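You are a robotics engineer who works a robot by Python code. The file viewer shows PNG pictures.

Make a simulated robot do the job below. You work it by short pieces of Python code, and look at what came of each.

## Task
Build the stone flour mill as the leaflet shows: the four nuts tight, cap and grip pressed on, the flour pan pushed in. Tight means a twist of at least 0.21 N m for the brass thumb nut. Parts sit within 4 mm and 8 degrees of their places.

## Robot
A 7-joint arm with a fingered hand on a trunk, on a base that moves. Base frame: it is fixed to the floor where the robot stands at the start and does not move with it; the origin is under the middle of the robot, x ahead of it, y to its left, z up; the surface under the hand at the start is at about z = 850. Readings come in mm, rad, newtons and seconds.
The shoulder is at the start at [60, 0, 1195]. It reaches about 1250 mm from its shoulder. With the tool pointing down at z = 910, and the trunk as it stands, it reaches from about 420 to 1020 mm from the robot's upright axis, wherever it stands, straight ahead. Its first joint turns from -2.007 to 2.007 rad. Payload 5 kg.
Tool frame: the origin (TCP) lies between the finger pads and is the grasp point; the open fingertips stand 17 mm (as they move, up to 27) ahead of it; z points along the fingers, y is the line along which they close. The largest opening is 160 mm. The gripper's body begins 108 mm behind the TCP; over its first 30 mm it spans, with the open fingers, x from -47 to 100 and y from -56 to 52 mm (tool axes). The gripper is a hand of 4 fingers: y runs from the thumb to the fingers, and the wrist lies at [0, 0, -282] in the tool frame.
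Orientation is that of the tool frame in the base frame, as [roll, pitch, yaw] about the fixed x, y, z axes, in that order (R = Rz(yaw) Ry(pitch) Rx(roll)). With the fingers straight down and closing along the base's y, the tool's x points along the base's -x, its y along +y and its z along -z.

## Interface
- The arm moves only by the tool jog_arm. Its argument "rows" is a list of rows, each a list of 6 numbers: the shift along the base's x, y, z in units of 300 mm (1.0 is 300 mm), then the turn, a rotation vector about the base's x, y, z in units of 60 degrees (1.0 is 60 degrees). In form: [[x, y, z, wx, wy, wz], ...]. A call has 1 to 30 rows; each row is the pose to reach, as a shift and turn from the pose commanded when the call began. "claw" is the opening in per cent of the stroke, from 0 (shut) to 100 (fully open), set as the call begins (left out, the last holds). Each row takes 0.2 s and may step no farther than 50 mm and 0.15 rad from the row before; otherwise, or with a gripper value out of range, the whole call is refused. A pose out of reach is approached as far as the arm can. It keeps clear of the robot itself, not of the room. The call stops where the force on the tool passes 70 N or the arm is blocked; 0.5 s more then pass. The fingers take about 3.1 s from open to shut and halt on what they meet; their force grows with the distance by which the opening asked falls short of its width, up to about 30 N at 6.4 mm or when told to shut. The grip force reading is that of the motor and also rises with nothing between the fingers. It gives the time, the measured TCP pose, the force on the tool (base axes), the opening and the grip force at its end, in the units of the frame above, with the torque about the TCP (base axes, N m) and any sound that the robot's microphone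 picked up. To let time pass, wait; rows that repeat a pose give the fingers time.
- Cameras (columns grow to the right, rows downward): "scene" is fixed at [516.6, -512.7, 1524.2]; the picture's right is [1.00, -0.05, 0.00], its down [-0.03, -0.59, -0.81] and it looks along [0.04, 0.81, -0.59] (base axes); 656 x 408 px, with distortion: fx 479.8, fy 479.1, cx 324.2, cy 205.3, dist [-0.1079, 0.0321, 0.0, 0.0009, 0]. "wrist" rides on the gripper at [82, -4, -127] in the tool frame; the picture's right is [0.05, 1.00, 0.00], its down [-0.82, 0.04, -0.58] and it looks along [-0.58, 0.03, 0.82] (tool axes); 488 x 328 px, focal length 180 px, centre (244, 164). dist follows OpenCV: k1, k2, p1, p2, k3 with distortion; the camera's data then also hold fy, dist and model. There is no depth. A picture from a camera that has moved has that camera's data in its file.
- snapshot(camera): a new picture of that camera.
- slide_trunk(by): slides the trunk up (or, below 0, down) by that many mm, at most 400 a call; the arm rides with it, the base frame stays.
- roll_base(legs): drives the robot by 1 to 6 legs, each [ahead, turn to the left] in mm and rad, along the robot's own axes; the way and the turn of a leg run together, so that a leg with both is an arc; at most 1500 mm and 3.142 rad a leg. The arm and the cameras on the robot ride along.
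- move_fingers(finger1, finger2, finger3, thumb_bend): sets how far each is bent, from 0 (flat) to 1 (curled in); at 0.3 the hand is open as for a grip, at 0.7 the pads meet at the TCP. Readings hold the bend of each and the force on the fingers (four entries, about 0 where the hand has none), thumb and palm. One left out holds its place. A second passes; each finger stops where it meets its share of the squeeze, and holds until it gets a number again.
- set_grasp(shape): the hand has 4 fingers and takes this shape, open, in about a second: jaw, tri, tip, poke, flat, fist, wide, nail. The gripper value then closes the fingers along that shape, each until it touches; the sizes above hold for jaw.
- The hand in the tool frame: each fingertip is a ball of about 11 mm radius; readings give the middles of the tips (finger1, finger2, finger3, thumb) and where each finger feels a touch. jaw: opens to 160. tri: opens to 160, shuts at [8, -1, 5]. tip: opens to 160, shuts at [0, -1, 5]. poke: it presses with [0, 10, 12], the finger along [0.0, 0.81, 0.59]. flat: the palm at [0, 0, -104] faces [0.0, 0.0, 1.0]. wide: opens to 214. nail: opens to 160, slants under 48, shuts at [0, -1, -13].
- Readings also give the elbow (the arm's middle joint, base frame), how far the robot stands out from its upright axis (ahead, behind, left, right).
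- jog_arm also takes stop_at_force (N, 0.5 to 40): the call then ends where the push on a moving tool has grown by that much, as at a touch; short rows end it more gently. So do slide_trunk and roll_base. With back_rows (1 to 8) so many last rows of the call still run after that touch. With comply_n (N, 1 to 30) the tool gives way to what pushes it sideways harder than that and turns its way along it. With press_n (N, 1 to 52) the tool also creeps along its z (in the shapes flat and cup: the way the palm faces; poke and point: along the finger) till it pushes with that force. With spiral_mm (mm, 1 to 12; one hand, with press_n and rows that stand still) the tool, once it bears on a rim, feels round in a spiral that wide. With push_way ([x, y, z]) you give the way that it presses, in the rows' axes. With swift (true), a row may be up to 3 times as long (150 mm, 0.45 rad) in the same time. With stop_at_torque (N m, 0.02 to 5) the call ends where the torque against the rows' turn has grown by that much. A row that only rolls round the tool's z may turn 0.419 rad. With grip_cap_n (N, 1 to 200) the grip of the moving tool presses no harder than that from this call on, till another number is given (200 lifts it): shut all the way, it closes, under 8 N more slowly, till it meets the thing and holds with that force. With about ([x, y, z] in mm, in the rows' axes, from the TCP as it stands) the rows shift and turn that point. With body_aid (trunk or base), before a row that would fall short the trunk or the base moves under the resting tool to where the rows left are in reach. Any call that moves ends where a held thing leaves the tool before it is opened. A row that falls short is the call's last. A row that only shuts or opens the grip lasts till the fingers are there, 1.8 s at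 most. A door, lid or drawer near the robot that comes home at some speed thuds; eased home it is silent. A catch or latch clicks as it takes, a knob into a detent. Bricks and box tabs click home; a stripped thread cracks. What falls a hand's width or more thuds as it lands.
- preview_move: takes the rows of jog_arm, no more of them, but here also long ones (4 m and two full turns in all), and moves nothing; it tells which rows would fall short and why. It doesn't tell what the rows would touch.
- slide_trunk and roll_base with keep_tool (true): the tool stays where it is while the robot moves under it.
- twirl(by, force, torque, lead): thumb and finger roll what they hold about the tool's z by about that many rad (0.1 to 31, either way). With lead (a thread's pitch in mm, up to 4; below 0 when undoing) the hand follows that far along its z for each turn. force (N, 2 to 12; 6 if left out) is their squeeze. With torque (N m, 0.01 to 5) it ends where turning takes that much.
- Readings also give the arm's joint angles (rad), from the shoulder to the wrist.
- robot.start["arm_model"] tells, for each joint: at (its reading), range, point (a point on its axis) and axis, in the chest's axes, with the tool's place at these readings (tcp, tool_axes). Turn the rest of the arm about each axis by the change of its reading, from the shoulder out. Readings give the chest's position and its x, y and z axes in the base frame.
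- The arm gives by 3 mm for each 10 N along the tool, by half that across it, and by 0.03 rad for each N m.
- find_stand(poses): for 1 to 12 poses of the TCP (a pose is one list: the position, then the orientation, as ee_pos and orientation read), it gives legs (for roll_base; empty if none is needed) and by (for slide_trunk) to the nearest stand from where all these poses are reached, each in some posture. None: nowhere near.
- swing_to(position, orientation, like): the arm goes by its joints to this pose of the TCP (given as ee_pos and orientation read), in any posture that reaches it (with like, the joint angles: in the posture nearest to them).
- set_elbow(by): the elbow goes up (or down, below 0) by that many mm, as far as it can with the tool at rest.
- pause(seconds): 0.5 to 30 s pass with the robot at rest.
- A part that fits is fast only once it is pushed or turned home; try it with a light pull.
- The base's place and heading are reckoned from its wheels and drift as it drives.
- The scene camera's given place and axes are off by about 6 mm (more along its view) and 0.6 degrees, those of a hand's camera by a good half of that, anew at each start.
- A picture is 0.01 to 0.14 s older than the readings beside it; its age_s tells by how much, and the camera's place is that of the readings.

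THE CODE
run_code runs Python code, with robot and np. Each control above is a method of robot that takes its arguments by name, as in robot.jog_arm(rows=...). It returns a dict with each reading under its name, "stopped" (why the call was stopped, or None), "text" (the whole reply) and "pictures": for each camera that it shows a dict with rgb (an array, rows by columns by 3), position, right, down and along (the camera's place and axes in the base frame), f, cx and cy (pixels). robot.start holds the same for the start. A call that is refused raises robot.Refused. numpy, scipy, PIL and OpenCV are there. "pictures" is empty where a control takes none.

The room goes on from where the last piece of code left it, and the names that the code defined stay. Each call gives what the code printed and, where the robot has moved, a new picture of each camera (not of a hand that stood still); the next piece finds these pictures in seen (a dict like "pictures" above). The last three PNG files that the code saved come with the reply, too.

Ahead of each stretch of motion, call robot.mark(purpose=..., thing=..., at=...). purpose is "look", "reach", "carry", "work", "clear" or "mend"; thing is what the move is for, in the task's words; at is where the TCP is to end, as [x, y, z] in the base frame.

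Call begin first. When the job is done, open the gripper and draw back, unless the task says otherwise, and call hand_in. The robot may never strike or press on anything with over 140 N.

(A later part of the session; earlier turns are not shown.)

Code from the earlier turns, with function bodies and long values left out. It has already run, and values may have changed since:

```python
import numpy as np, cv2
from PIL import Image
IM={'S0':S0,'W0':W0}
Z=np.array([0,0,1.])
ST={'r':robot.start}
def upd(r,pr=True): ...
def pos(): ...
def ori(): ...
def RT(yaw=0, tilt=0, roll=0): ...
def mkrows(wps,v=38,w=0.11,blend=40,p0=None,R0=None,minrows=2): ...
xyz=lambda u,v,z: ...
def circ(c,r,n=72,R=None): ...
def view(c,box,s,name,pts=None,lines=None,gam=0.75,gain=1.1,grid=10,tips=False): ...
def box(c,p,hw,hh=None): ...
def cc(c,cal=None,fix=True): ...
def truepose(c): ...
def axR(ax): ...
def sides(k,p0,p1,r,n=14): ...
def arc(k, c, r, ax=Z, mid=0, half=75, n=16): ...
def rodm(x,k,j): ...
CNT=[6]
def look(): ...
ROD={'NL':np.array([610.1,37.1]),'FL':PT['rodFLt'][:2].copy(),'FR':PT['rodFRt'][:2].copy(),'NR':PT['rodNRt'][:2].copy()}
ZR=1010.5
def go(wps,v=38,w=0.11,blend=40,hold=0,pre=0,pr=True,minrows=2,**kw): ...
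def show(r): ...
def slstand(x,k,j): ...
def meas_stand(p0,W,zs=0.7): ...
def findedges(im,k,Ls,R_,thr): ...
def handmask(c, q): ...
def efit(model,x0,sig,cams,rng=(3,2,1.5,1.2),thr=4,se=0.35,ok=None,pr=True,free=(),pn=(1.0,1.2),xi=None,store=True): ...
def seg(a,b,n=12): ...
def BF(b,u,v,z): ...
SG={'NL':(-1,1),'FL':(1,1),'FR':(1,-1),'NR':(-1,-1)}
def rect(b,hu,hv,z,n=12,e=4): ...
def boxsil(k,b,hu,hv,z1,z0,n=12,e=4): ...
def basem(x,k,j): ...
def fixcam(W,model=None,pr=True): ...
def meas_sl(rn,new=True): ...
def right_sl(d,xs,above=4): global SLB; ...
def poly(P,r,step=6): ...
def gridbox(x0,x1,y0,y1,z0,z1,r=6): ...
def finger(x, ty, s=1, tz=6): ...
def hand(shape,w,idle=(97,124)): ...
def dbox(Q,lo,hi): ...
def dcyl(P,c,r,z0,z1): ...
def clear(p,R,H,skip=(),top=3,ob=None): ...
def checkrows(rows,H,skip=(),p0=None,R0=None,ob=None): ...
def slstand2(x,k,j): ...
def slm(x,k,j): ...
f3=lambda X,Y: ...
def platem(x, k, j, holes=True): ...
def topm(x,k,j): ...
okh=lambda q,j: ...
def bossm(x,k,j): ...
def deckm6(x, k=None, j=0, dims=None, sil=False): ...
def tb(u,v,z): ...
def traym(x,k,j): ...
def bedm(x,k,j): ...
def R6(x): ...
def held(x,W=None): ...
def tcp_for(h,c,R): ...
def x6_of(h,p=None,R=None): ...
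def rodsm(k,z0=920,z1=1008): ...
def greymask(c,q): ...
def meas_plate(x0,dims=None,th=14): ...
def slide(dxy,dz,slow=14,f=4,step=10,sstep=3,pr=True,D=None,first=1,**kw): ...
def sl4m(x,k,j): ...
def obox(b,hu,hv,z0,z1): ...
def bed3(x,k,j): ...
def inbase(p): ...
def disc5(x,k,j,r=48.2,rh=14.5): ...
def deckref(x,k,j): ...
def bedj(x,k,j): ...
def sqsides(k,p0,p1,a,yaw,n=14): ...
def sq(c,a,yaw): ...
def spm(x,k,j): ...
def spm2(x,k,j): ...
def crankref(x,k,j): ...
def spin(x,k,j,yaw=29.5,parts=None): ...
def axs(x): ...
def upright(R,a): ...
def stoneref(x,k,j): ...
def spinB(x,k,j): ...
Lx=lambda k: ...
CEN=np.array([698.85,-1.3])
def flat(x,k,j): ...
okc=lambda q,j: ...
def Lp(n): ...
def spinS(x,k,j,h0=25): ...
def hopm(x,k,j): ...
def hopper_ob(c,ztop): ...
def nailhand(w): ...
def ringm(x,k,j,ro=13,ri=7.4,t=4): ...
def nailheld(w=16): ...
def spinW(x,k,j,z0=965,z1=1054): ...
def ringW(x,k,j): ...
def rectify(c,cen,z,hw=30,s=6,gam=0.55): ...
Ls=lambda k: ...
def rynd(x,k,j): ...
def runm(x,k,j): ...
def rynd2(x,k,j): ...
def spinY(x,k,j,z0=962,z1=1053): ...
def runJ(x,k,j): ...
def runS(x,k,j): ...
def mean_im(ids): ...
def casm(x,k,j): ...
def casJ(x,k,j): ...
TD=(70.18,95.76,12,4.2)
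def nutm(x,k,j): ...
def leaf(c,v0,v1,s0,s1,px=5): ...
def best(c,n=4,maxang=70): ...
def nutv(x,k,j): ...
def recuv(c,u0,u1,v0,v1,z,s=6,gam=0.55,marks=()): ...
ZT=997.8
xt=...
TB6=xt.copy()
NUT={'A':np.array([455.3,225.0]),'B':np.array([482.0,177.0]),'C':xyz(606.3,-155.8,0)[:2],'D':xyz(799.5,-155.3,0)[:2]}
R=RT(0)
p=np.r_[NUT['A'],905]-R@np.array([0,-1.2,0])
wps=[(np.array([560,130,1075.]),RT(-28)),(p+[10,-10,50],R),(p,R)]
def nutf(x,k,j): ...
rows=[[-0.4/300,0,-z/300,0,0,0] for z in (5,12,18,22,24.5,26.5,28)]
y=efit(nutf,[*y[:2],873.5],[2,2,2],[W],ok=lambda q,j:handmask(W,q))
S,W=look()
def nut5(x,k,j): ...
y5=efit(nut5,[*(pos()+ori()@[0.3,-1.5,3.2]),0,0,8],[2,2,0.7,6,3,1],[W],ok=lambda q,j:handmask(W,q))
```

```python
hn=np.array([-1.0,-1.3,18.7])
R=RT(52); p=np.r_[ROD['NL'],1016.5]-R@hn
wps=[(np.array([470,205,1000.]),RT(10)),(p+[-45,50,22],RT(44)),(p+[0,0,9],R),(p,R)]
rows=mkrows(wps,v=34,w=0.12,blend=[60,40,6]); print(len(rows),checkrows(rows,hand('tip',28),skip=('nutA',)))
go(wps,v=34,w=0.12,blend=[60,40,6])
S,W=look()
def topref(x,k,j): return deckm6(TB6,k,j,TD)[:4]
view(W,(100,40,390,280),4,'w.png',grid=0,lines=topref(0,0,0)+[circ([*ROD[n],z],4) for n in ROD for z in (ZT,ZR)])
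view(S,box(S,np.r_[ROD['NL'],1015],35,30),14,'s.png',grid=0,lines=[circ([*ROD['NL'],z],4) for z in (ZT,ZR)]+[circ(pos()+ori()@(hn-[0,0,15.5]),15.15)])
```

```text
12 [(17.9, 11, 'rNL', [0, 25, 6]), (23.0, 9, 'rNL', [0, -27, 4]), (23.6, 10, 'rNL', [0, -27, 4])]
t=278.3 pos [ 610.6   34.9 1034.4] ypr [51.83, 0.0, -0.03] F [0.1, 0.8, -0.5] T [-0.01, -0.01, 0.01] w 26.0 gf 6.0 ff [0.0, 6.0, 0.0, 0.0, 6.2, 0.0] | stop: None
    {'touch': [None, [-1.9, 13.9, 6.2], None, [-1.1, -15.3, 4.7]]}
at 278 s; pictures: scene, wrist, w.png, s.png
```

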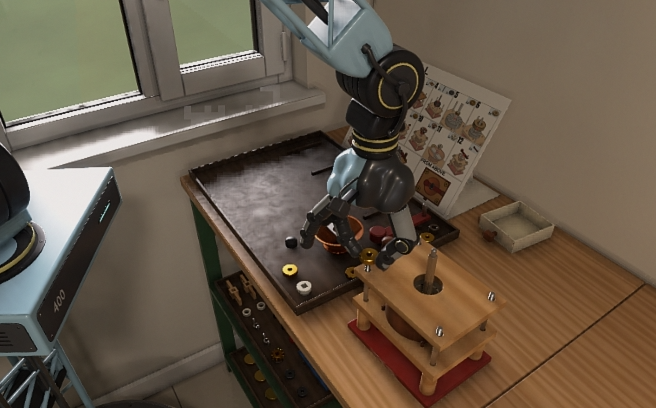

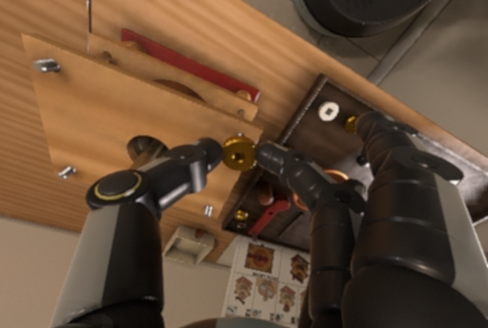

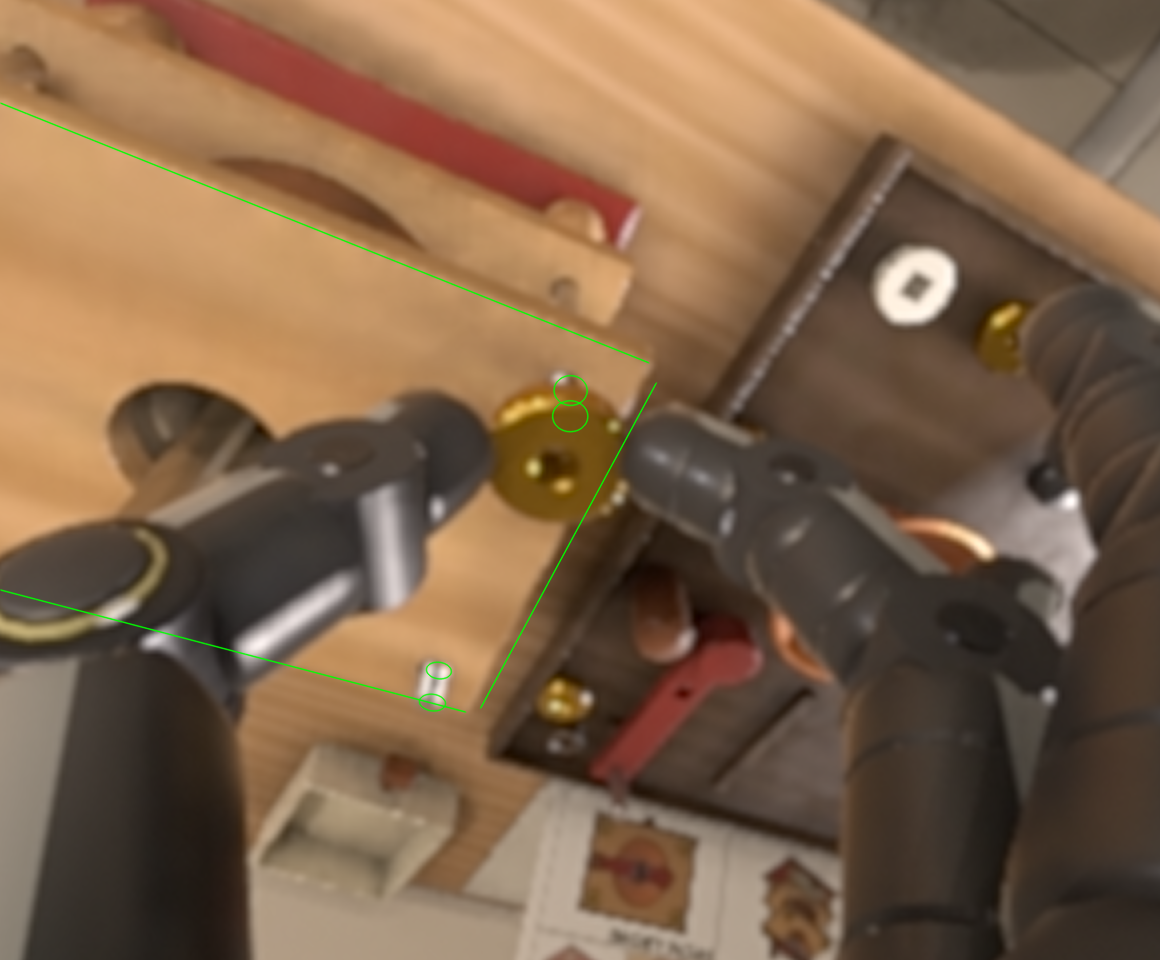

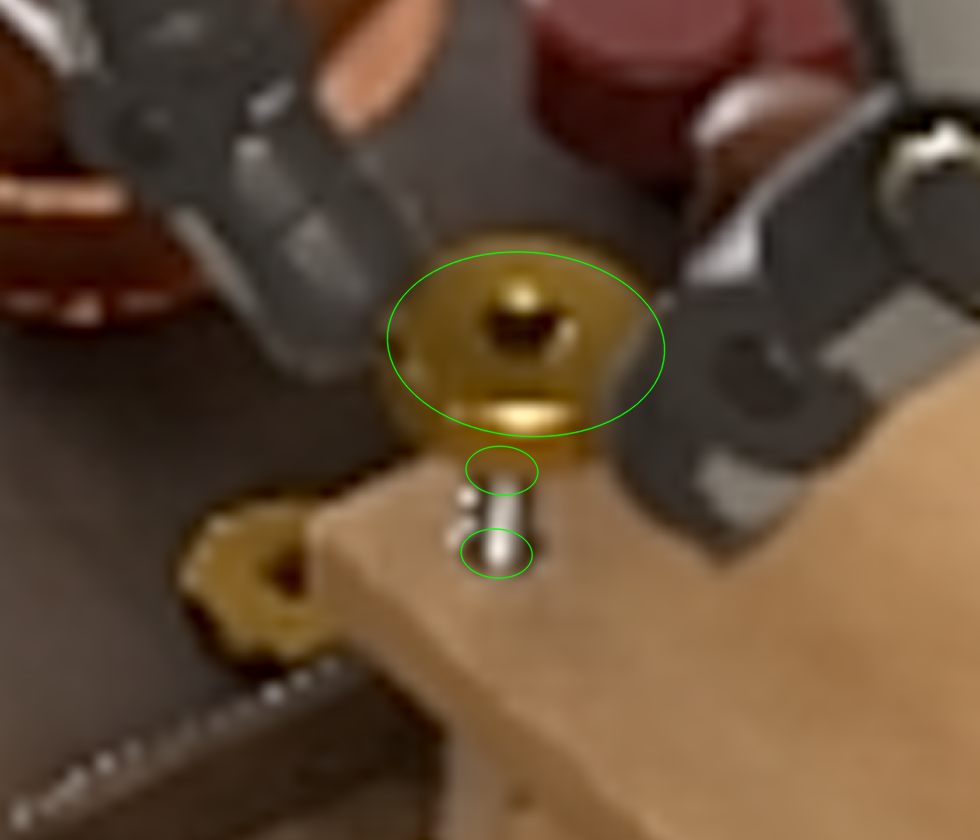

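```python
W78=IM['W78']; print(W78['tcp'])
def rodtop(x,k,j,z0=ZT+1.5,z1=ZR-1):
    return sides(k,[x[0],x[1],z0],[x[0],x[1],z1],4.0,6)+[arc(k,np.r_[x[:2],x[2]],3.8,Z,180,80,10)]
W77=IM['W77']; W77.pop('fix',None); fixcam(W77,lambda x,k,j:deckm6(TB6,k,j,TD)[:4])
o=[];RODT={}
S78=mean_im([78,79,80,81])
for n in ROD:
    y=efit(rodtop,[*ROD[n],ZR],[2,2,1],[W77,W78,S78],rng=(2.5,1.5,1.2),pr=False); RODT[n]=y; print(n,y,y[:2]-ROD[n],(y[:2]-TB6[:2])@R6(TB6)[:2,:2])
    c=np.r_[y[:2],1004]
    o.append(np.vstack([cv2.resize(view(I,box(I,c,12),14,None,grid=0,lines=rodtop(y,cc(I),0)),(330,330)) for I in (W77,W78,S78)]))
Image.fromarray(np.hstack(o)).save('a.png')
```

```text
[ 700.4   -3.2 1096.3]
fit [0.] sd [1.] n 32 mad 0.16 [[1.3, 1.1, -0.1]]
NL [ 611.19   37.54 1009.18] [0.37 0.75] [-55.58  77.98]
FL [ 704.31   95.46 1010.41] [0.42 0.99] [54.08 77.85]
FR [ 786.08  -36.62 1008.63] [-0.04  1.61] [ 53.57 -77.49]
NR [ 694.52  -95.4  1009.11] [1.47 0.52] [-55.22 -78.91]
at 278 s; pictures: a.png
```

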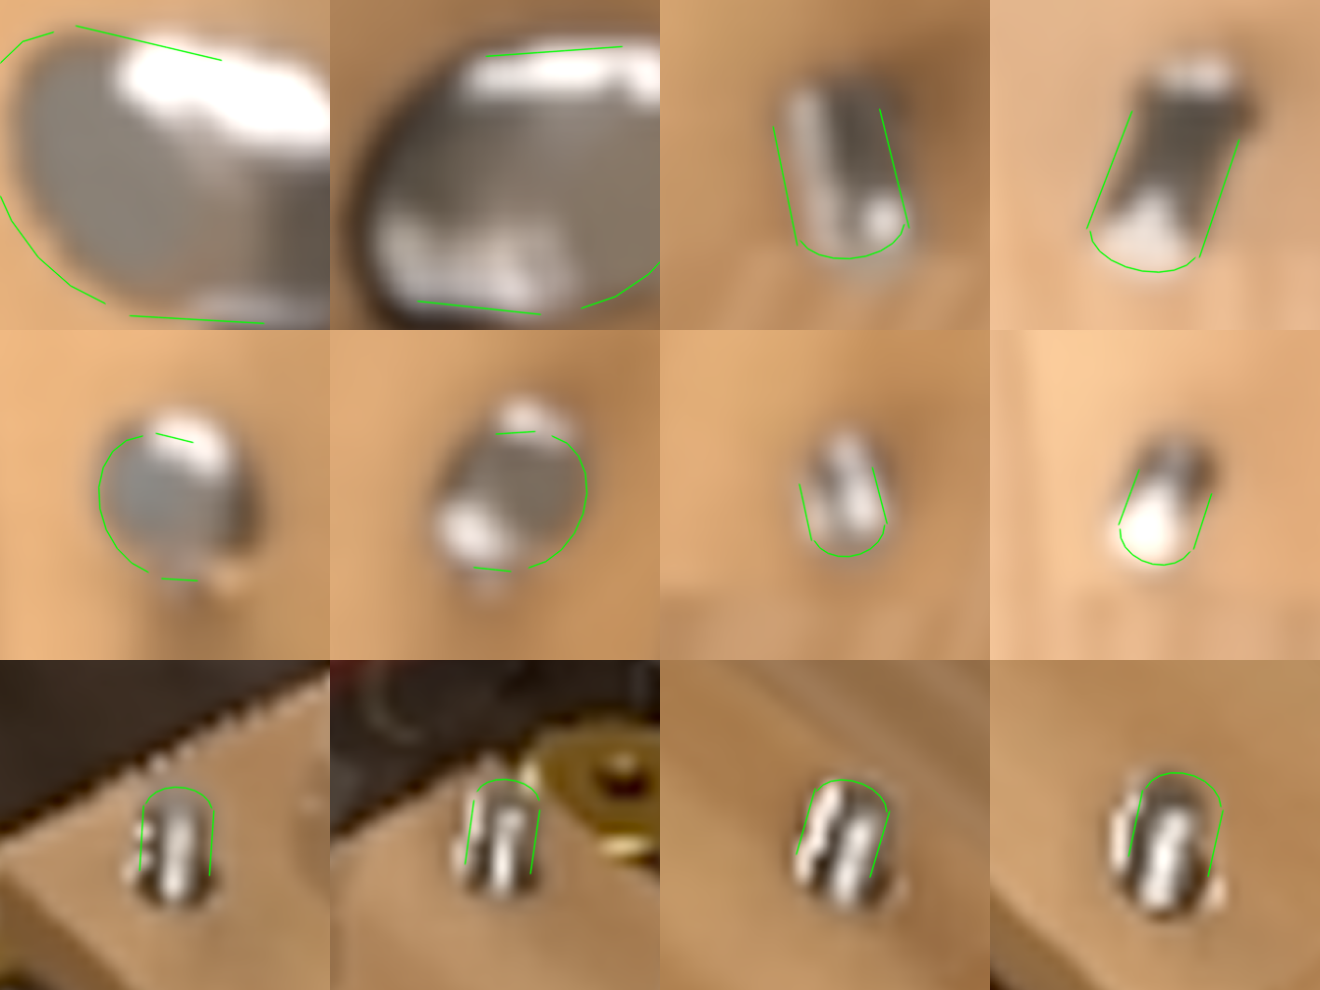

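```python
RT6=R6(TB6)
RODT={n:(TB6[:3]+RT6@np.array([su*54.8-0.7,sv*78-0.1,0]))[:2] for n,(su,sv) in SG.items()}
DONE=[]
def millref(x,k,j):
    L=deckm6(TB6,k,j,TD,sil=True); L=L[:4]+L[8:]
    # bed of short segments, denser
    L=[seg(l[0],l[-1],28) for l in L]
    for n in RODT:
        if n not in DONE: L+=sides(k,[*RODT[n],ZT+2],[*RODT[n],ZR-1.5],4.0,4)
    return L
def goldmask(c,q):
    im=c['rgb'].astype(float); m=((im[...,1]>1.9*im[...,2])).astype(np.uint8); m=cv2.dilate(cv2.morphologyEx(m,cv2.MORPH_OPEN,np.ones((5,5),np.uint8)),np.ones((5,5),np.uint8))
    qi=np.clip(np.round(q).astype(int),0,[im.shape[1]-1,im.shape[0]-1]); return m[qi[:,1],qi[:,0]]==0
def nut_meas(n,hn0,show=True):
    S,W=IM['S%d'%CNT[0]],IM['W%d'%CNT[0]]
    far=lambda q:np.linalg.norm(q-[240,152],axis=1)>21
    efit(millref,[0.],[1.],[W],free=(0,),ok=lambda q,j:handmask(W,q)&far(q),rng=(4,2.5,1.5,1.2),pn=(1.5,1.2))
    tp,tR=truepose(W)
    y5=efit(nut5,[*(tp+tR@(hn0-[0,0,15.5])),0,0,7.7],[2,2,0.5,6,3,0.3],[W],ok=lambda q,j:handmask(W,q))
    ax=np.array([y5[3],y5[4],100.]); ax/=np.linalg.norm(ax); b=y5[:3]-ax*15.5
    d=RODT[n]-b[:2]; print('bottom',b,'to go',d,'in tool',tR.T@(b-tp),'top-to-go',RODT[n]-y5[:2])
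    if show:
        a=view(W,(170,90,310,210),6,None,grid=0,lines=millref(0,cc(W),0)+nut5(y5,cc(W),0)+[circ([*RODT[n],ZT],4)])
        c=np.r_[RODT[n],1015]; bb=view(S,box(S,c,30,30),12,None,grid=0,lines=[circ(y5[:3],15.15),circ(y5[:3],4)]+sides(cc(S),[*RODT[n],ZT],[*RODT[n],ZR],4))
        h=min(a.shape[0],bb.shape[0]); Image.fromarray(np.hstack([a[:h],bb[:h]])).save('w.png')
    return y5,d,tR.T@(b-tp)
y5,d,hn2=nut_meas('NL',hn)
```

```text
fit [0.] sd [1.] n 131 mad 0.26 [[-0.83, 2.71, 0.14]]
fit [ 611.96   38.33 1031.3     5.3    -1.13    7.59] sd [0.24 0.29 0.47 2.71 2.2  0.27] n 47 mad 0.27 []
bottom [ 611.14   38.5  1015.82] to go [ 0.17 -0.99] in tool [-1.56 -0.51 18.72] top-to-go [-0.65 -0.82]
at 278 s; pictures: w.png
```

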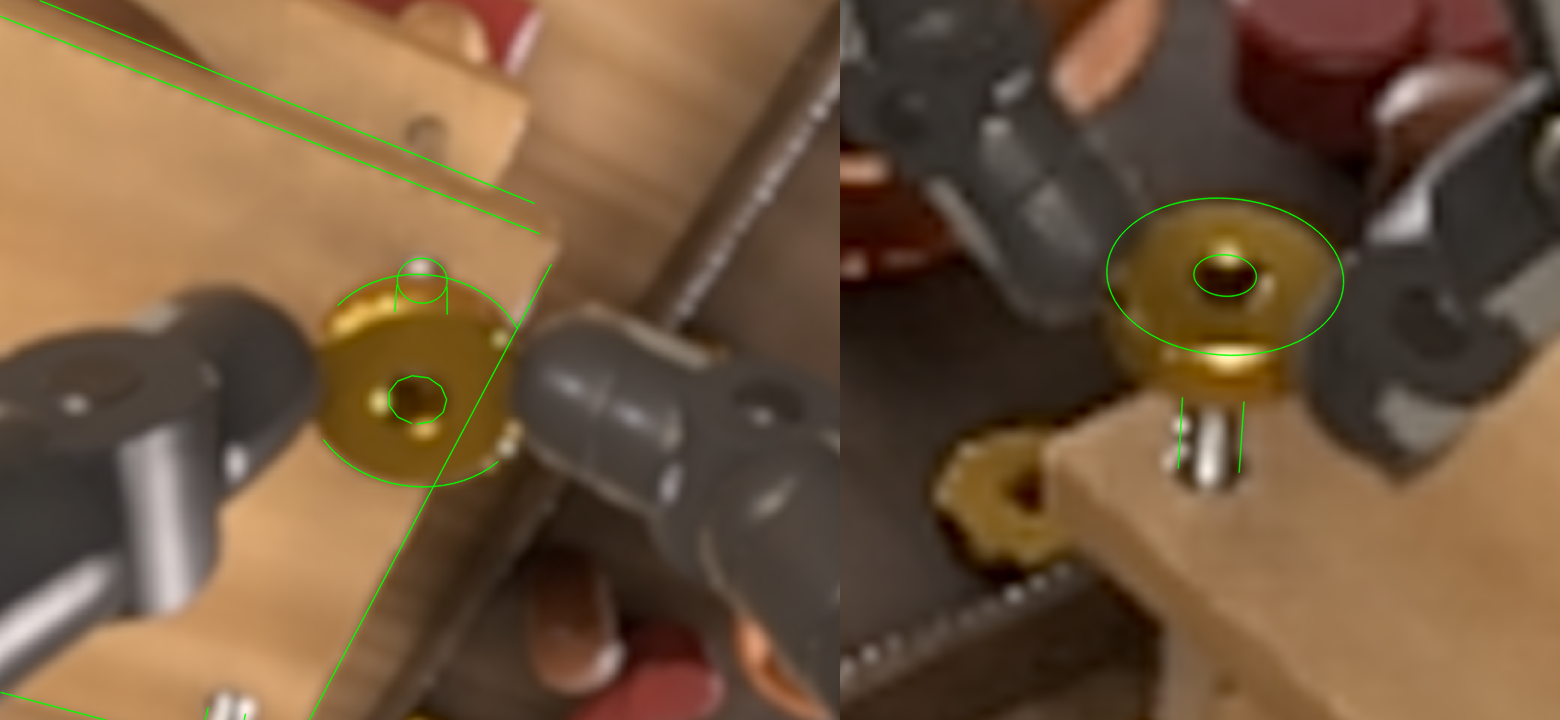

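```python
rows=[[-0.3/300,-0.8/300,-z/300,0,0,0] for z in (1.5,3.5,5,6.5,8,9.5,11,12.5,14,15.5,17)]
upd(robot.jog_arm(rows=rows,stop_at_force=2))
S,W=look()
y5,d,hn2=nut_meas('NL',hn)
```

```text
t=280.1 pos [ 612.1   36.5 1028.8] ypr [51.83, 0.0, -0.15] F [0.3, 0.0, -0.8] T [0.02, -0.03, 0.02] w 27.2 gf 6.3 ff [0.1, 5.0, 0.1, 0.0, 5.1, 0.0] | stop: stopped in row 6: the force on the tool changed by as much as was asked; the commanded pose now lies on the row's line, as far along as the tool got
    {'touch': [None, [-2.6, 13.2, 6.4], None, [-2.1, -15.8, 4.0]]}
fit [0.] sd [1.] n 125 mad 0.26 [[-0.64, 1.89, -0.57]]
fit [ 613.63   39.34 1024.85    4.22    0.93    7.47] sd [0.24 0.29 0.47 2.57 2.14 0.27] n 46 mad 0.21 []
bottom [ 612.98   39.19 1009.37] to go [-1.68 -1.68] in tool [-1.58 -0.65 18.86] top-to-go [-2.33 -1.83]
at 280 s; pictures: scene, wrist, w.png
```

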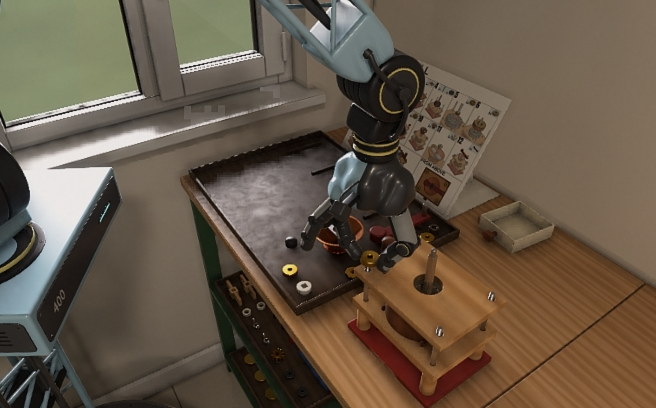

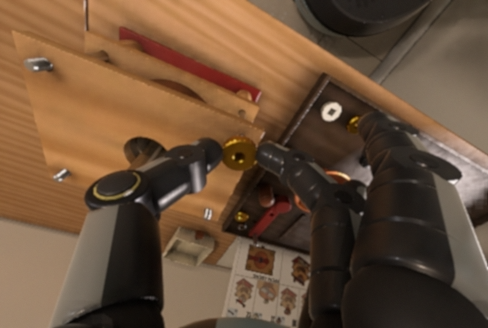

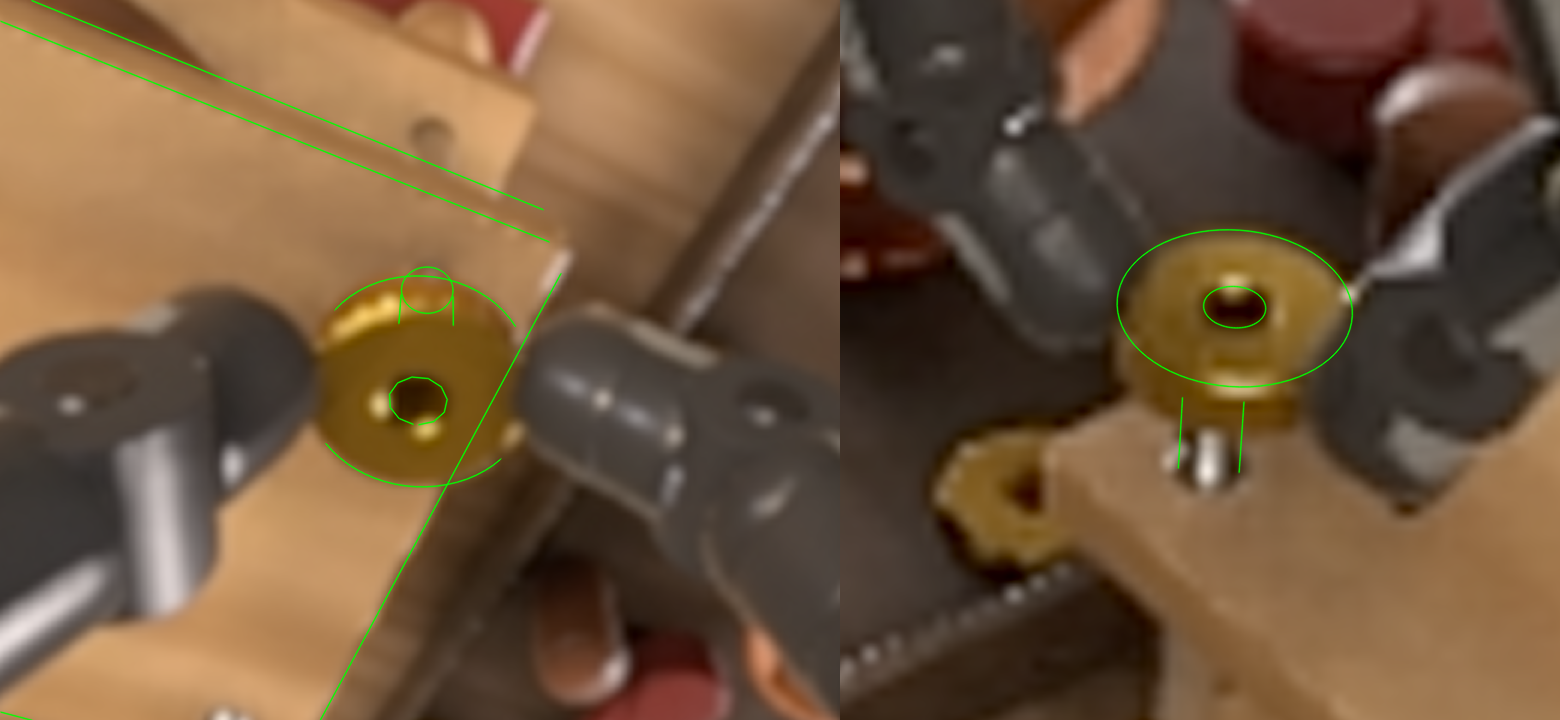

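```python
upd(robot.jog_arm(rows=[[-0.9/300,-0.7/300,0.3/300,0,0,0],[-1.7/300,-1.4/300,0,0,0,0]]))
S,W=look()
y5,d,hn2=nut_meas('NL',hn)
```

```text
t=280.8 pos [ 610.4   33.3 1028.2] ypr [51.83, -0.11, -0.15] F [-0.2, -0.3, 0.1] T [0.06, 0.01, 0.0] w 26.3 gf 5.8 ff [0.0, 4.5, 0.0, 0.0, 4.5, 0.1] | stop: None
    {'touch': [None, [-1.5, 13.8, 5.8], None, [-2.4, -15.9, 4.3]]}
fit [0.] sd [1.] n 127 mad 0.28 [[-0.44, 2.33, 0.41]]
fit [ 611.64   36.41 1025.3     4.22    0.61    7.58] sd [0.26 0.28 0.47 2.9  2.17 0.28] n 45 mad 0.19 []
bottom [ 610.99   36.31 1009.81] to go [0.31 1.2 ] in tool [-1.14 -0.34 18.81] top-to-go [-0.34  1.1 ]
at 281 s; pictures: scene, wrist, w.png
```

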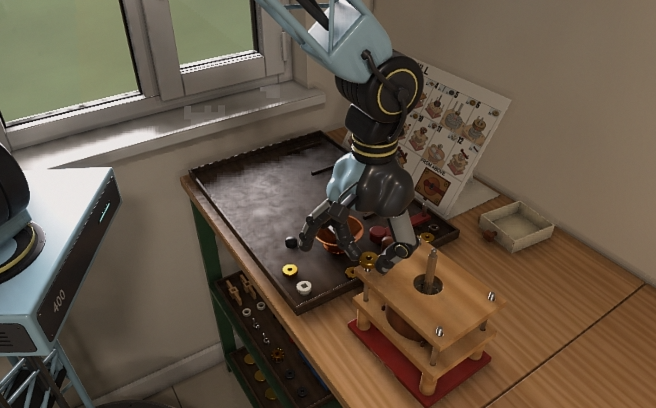

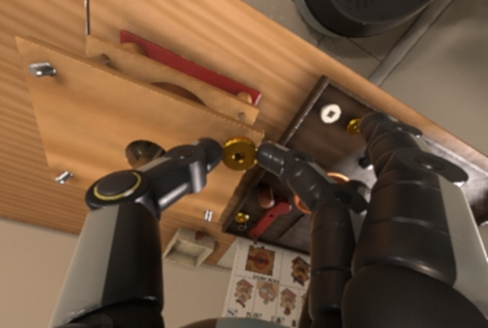

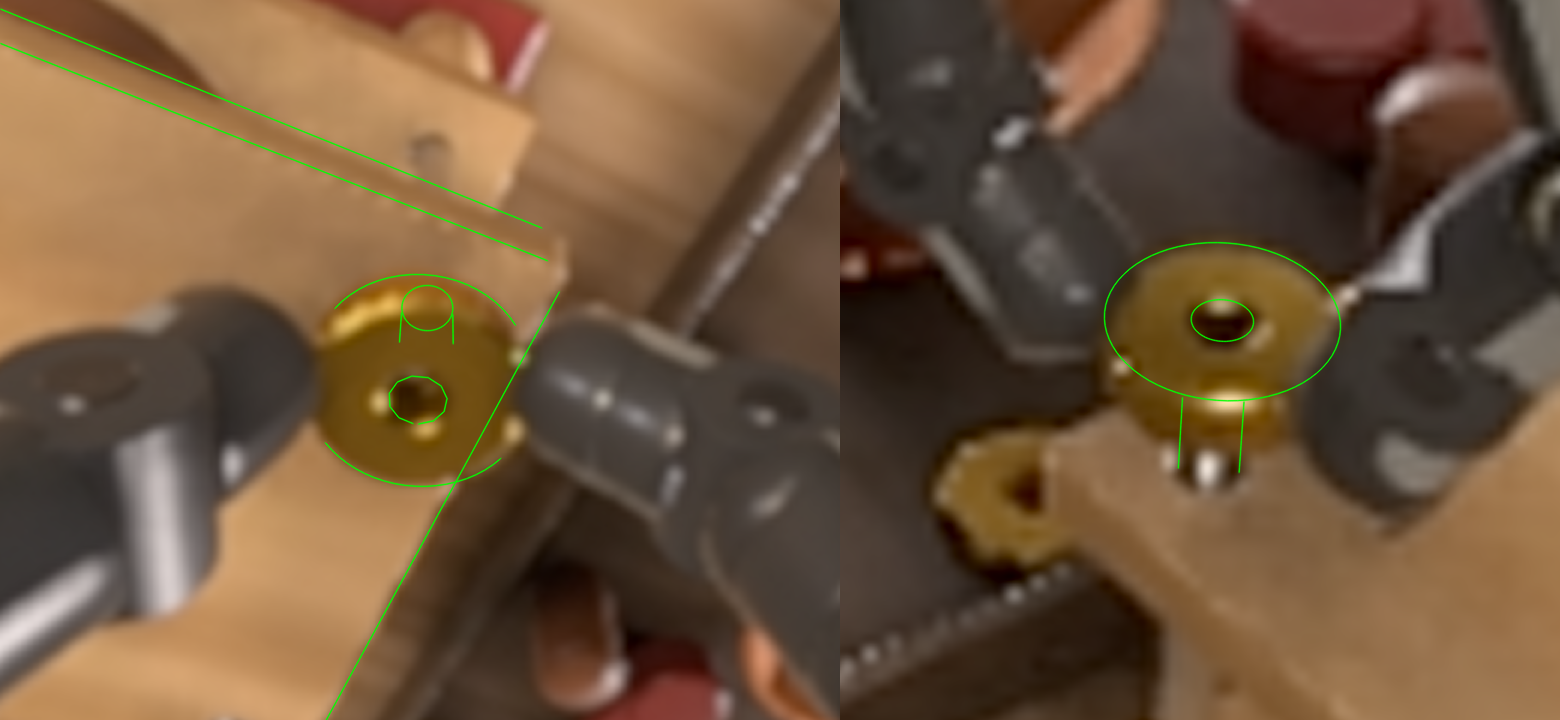

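```python
rows=[[0,0.2/300,-z/300,0,0,0] for z in (1,2,3,4,5.5,7,8.5,10,11.5)]
upd(robot.jog_arm(rows=rows,stop_at_force=2))
S,W=look()
y5,d,hn2=nut_meas('NL',hn)
```

```text
t=282.8 pos [ 609.5   35.2 1021.7] ypr [51.83, 0.0, -0.15] F [-0.9, 0.1, -0.8] T [-0.01, 0.02, 0.03] w 25.9 gf 5.7 ff [0.1, 4.8, 0.1, 0.0, 3.4, 0.1] | stop: stopped in row 8: the force on the tool changed by as much as was asked; the commanded pose now lies on the row's line, as far along as the tool got
    {'touch': [None, [-1.8, 15.1, 6.2], None, [-2.1, -14.7, 5.0]]}
fit [0.] sd [1.] n 124 mad 0.3 [[-0.8, 1.5, -0.13]]
fit [ 610.2    38.01 1018.17    3.83    1.46    7.49] sd [0.24 0.29 0.47 2.71 2.09 0.27] n 45 mad 0.2 []
bottom [ 609.61   37.78 1002.68] to go [ 1.69 -0.27] in tool [-1.43  0.01 18.89] top-to-go [ 1.1 -0.5]
at 283 s; pictures: scene, wrist, w.png
```

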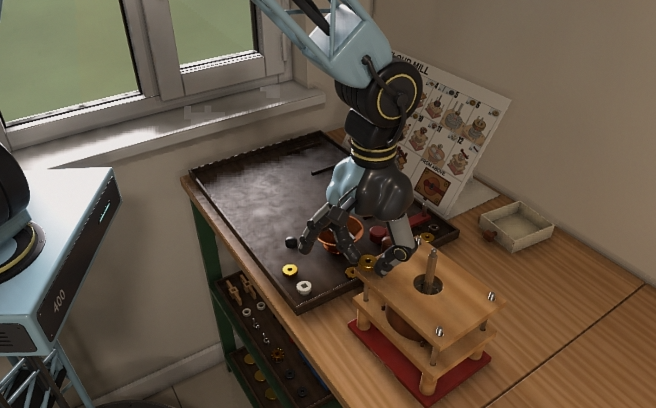

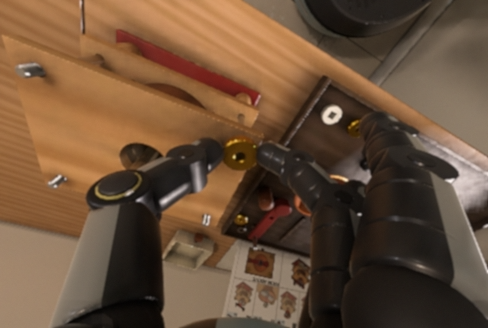

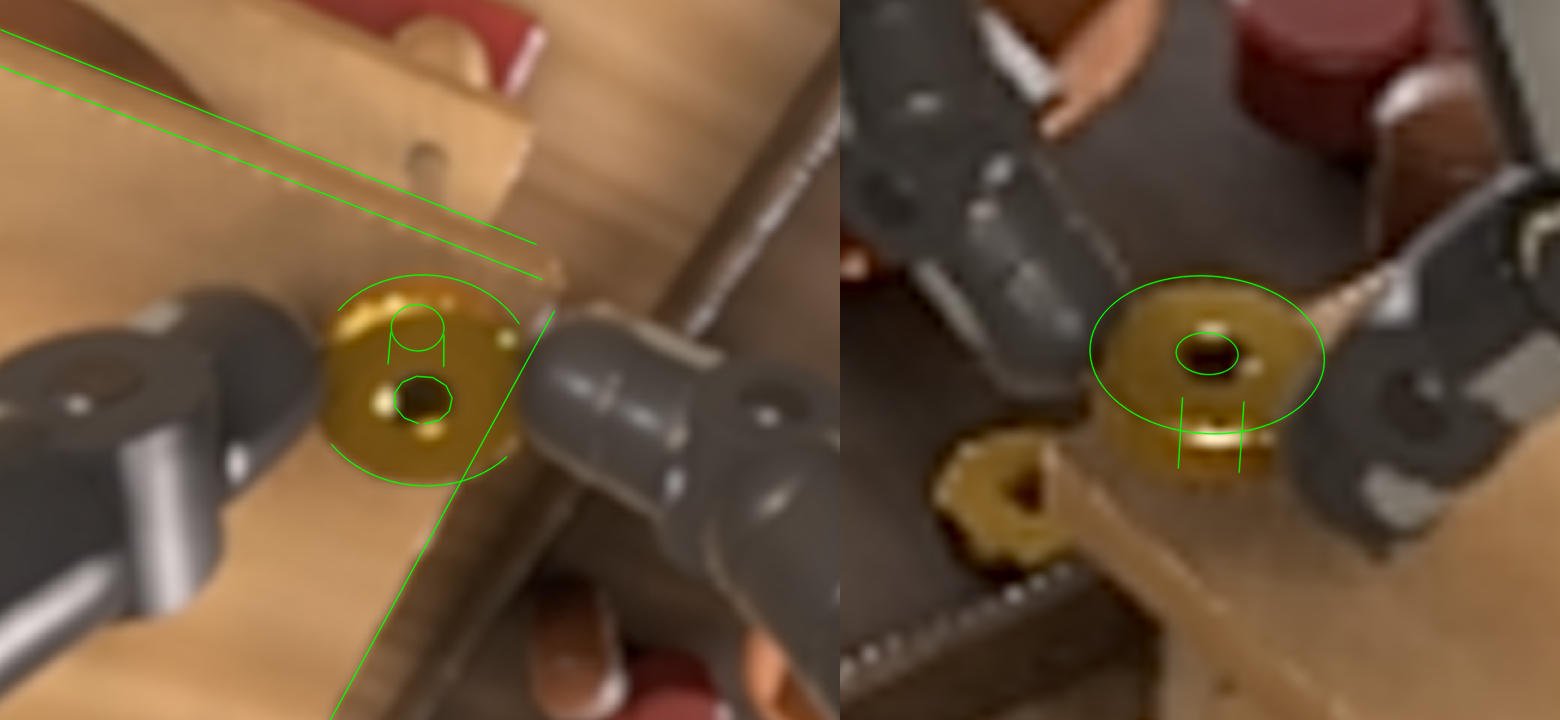

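```python
robot.mark(purpose='work',thing='brass thumb nut',at=[*map(float,RODT['NL']),1017])
z0=y5[2]
r=upd(robot.twirl(by=6.3,force=7,torque=0.28,lead=1.5))
print(r['text'])
S,W=look()
y5,d,hn2=nut_meas('NL',hn)
```

```text
t=306.2 pos [ 611.2   35.5 1034.2] ypr [-32.86, -0.17, 0.72] F [0.47, 0.86, 1.26] T [-0.01, 0.03, -0.05] w 2.7 gf 7.0 ff [0.0, 7.4, 0.0, 0.0, 7.0, 0.0] | stop: the grip shut on nothing
    {'touch': [None, [1.8, 12.2, 19.8], None, [-1.3, -17.2, 19.2]], 'fingers rolled': 3.421, 'strokes': 4}
clock: 306.2
ee_pos: [611.2, 35.5, 1034.2]
orientation: [3.129, 0.003, 2.568]
wrist_force: [-0.1, 0.1, 0.9]
mean force: [0.47, 0.86, 1.26]
ft_torque: [-0.01, 0.03, -0.05]
grip_width: 2.7
grip_force: 7.0
shape: tip
bend: [0.19, 0.68, 0.22, 0.69]
finger forces: [0.0, 7.4, 0.0, 0.0, 7.0, 0.0]
fingertips: [[30.2, 102.2, 1.7], [0.6, 14.1, 7.3], [-29.4, 100.3, 1.7], [-0.1, -15.2, 4.0]]
touch: [-, [1.8, 12.2, 19.8], -, [-1.3, -17.2, 19.2]]
joint angles: [0.162, 0.386, 0.264, 2.077, -0.143, 0.688, -0.805]
elbow: [285.7, -24.1, 1642.0]
trunk travel left (down, up): [-550.0, 440.0]
robot x, y, heading: [-3.8, -1.0, -0.002]
stands out: [708.0, 310.0, 350.0, 350.0]
chest position: [0.4, 1.3, 1194.2]
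chest axes: [[1.0, 0.0, -0.0001], [0.0, 1.0, -0.0001], [0.0001, 0.0001, 1.0]]
fingers rolled: 3.421
strokes: 4
stopped: the grip shut on nothing
fit [0.] sd [1.] n 104 mad 0.25 [[-0.17, 4.0, 0.57]]
fit [ 609.31   37.51 1031.56    0.37    0.44    7.78] sd [0.54 0.34 0.49 4.68 2.94 0.29] n 16 mad 0.44 []
bottom [ 609.25   37.44 1016.06] to go [2.05 0.07] in tool [ 0.44 -2.94 18.68] top-to-go [2. 0.]
at 306 s; pictures: scene, wrist, w.png
```

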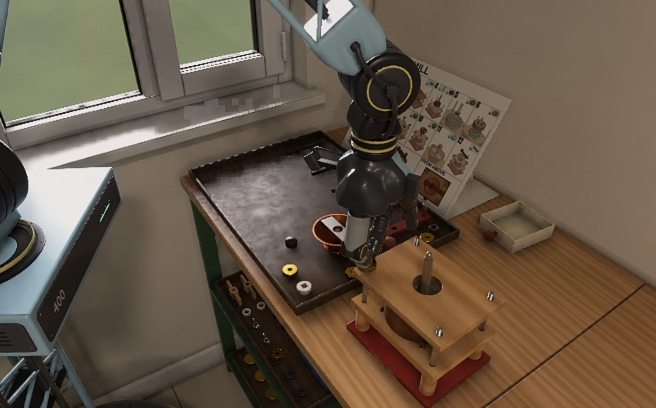

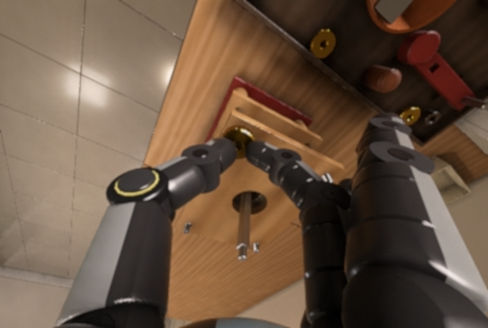

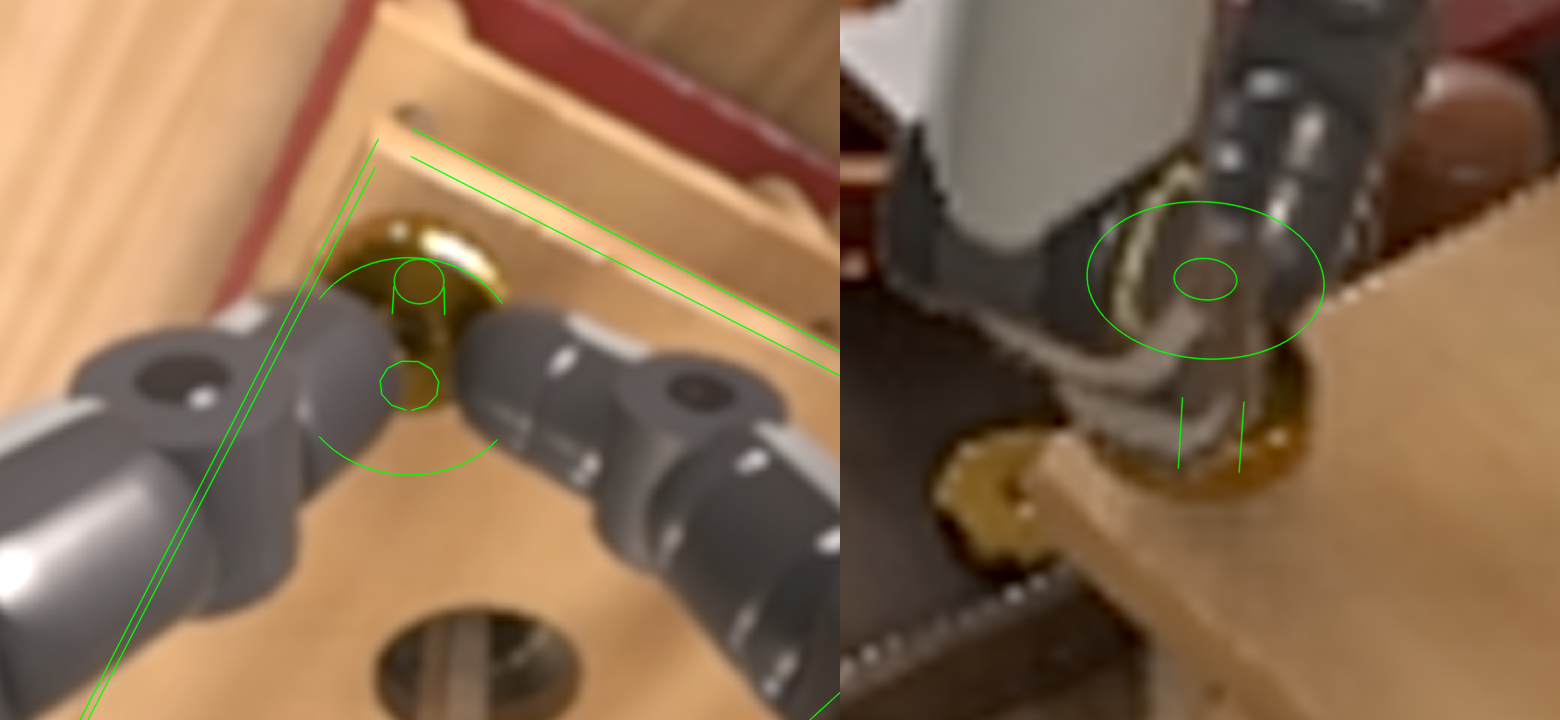

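```python
Sa,Sb_=IM['S%d'%(CNT[0]-1)],IM['S%d'%CNT[0]]
bx=(335,215,515,408)
a=view(Sa,bx,4,None,grid=0); b=view(Sb_,bx,4,None,grid=0)
Image.fromarray(np.hstack([a,b])).save('s.png')
view(W,(100,50,400,290),4,'w.png',grid=0,lines=[seg(np.r_[CEN,990],np.r_[CEN,1069]),circ(np.r_[CEN,ZT],21)])
xt=efit(lambda x,k,j:deckm6(x,k,j,TD,sil=True)[:4]+deckm6(x,k,j,TD,sil=True)[8:],TB6,[3,3,0.3,2,0.3,0.3],[Sb_],ok=lambda q,j:greymask(Sb_,q)); print(TB6)
xt=efit(lambda x,k,j:deckm6(x,k,j,TD,sil=True)[:4]+deckm6(x,k,j,TD,sil=True)[8:],TB6,[3,3,0.3,2,0.3,0.3],[Sa],ok=lambda q,j:greymask(Sa,q))
```

```text
fit [697.82  -0.04 997.54  32.53  -0.23   0.02] sd [0.22 0.31 0.29 0.17 0.16 0.17] n 88 mad 0.2 []
[699.62   0.78 997.61  31.95  -0.05   0.04]
fit [699.55   0.83 997.56  31.81  -0.07  -0.  ] sd [0.23 0.32 0.29 0.19 0.2  0.18] n 80 mad 0.18 []
at 306 s; pictures: s.png, w.png
```

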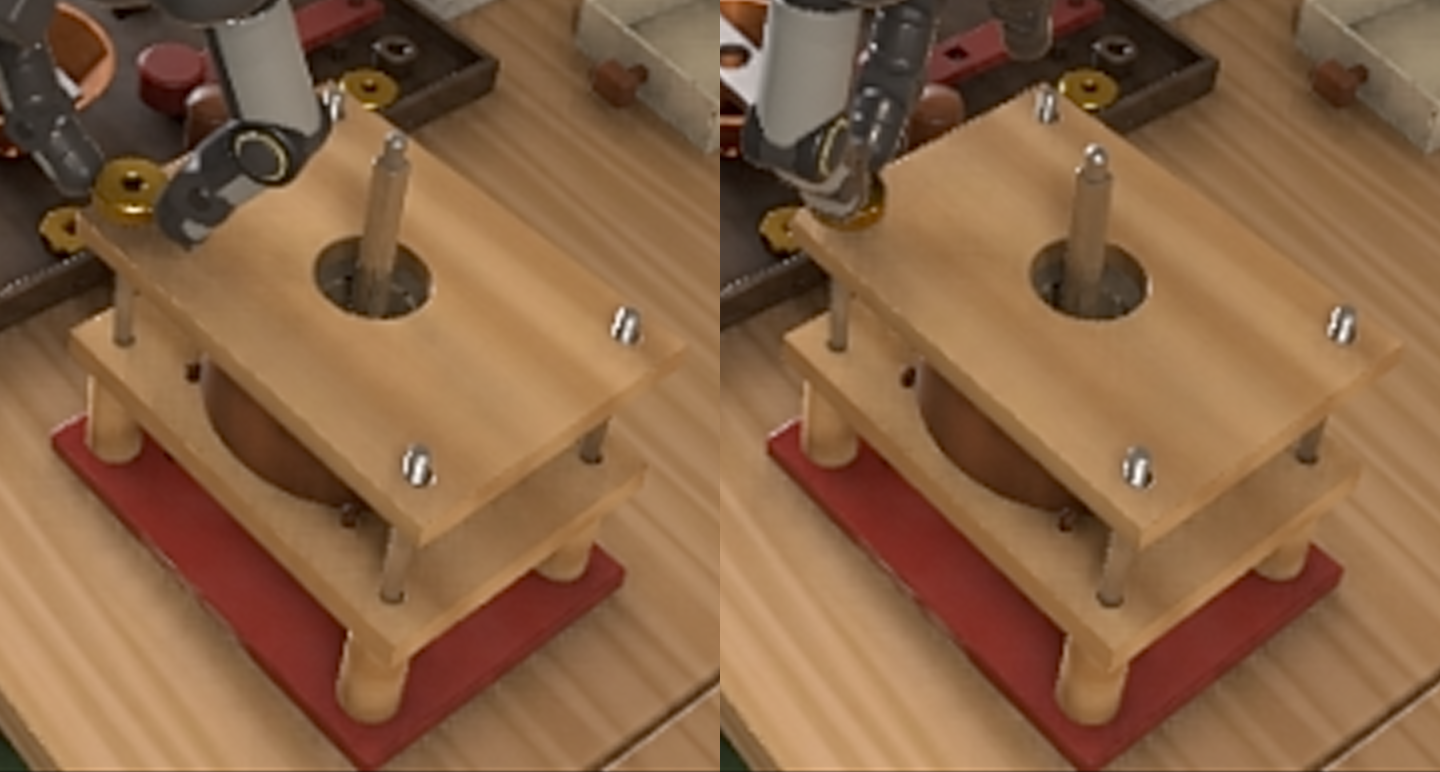

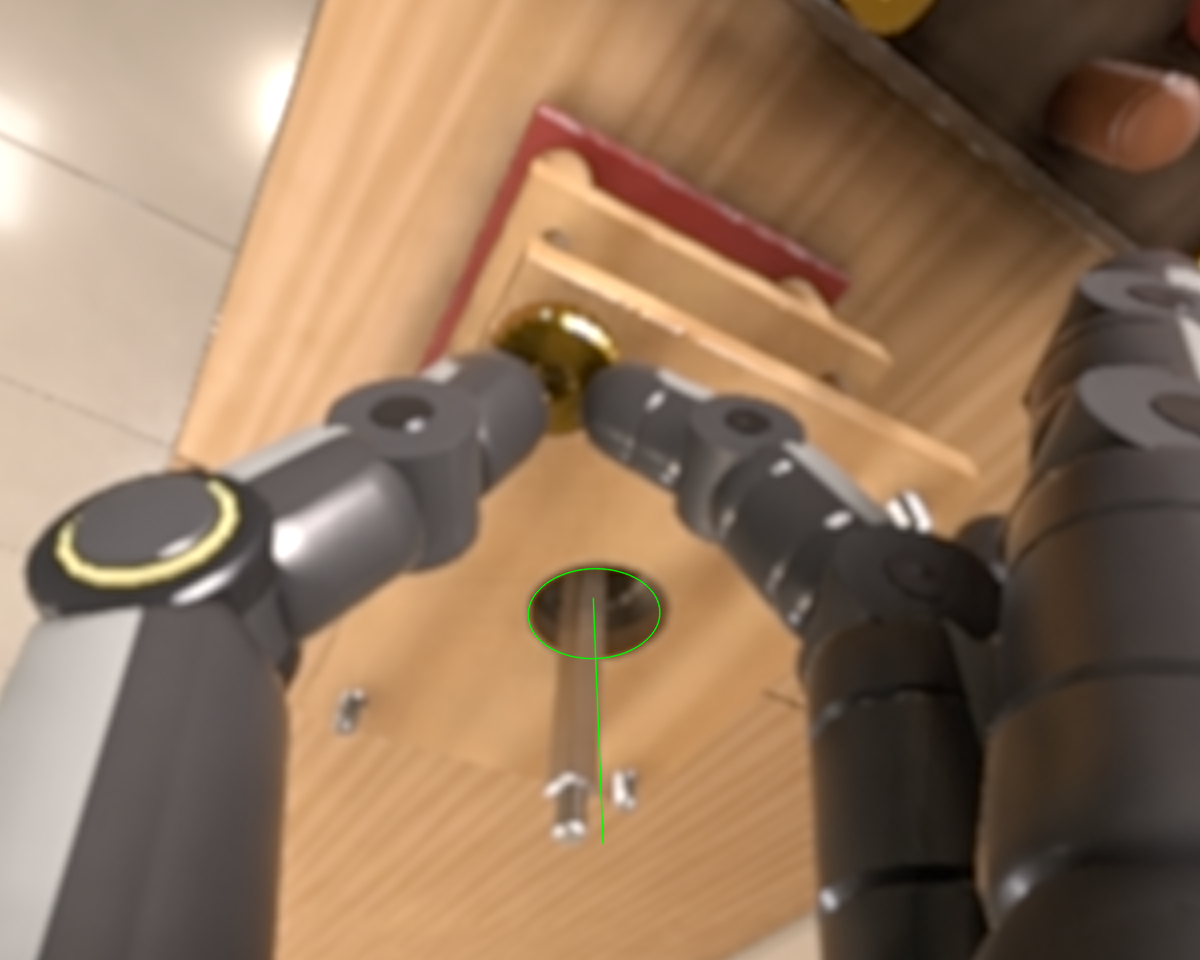

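```python
def board_only(x,k,j):
    L=deckm6(x,k,j,TD,sil=True); return [seg(l[0],l[-1],28) for l in L[:4]+L[8:]]
def refit_mill(cams=None,pr=True):
    global TB6,RODT,RT6
    S,W=IM['S%d'%CNT[0]],IM['W%d'%CNT[0]]
    TB6=efit(board_only,TB6,[3,3,0.1,2,0.3,0.3],[S],ok=lambda q,j:greymask(S,q),pr=pr)
    RT6=R6(TB6); RODT={n:(TB6[:3]+RT6@np.array([su*54.8-0.7,sv*78-0.1,0]))[:2] for n,(su,sv) in SG.items()}
refit_mill()
W.pop('fix',None)
far=lambda q:np.linalg.norm(q-[240,140],axis=1)>21
efit(millref,[0.],[1.],[W],free=(0,),ok=lambda q,j:handmask(W,q)&far(q),rng=(4,2.5,1.5,1.2),pn=(1.5,1.2))
print(RODT['NL'],truepose(W)[0])
o=[]
for z in (1013.3,1015.5,1017.7):
    c=np.r_[RODT['NL'],z]
    o.append(np.vstack([view(W,(215,115,265,165),10,None,grid=0,lines=[circ(c,15.15),circ(c,4),arc(cc(W),c-Z*7.6,15.15,Z,0,60)],gam=0.6),view(S,(352,250,382,280),17,None,grid=0,lines=[circ(c,15.15),arc(cc(S),c-Z*7.6,15.15,Z,0,80)],gam=0.6)[:500,:500]]))
Image.fromarray(np.hstack(o)).save('w.png')
```

```text
fit [697.85  -0.08 997.6   32.45  -0.28   0.01] sd [0.15 0.16 0.1  0.13 0.13 0.14] n 153 mad 0.19 []
fit [0.] sd [1.] n 80 mad 0.19 [[1.74, -0.02, -1.75]]
[609.21  35.87] [ 612.94   35.48 1032.45]
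at 306 s; pictures: w.png
```

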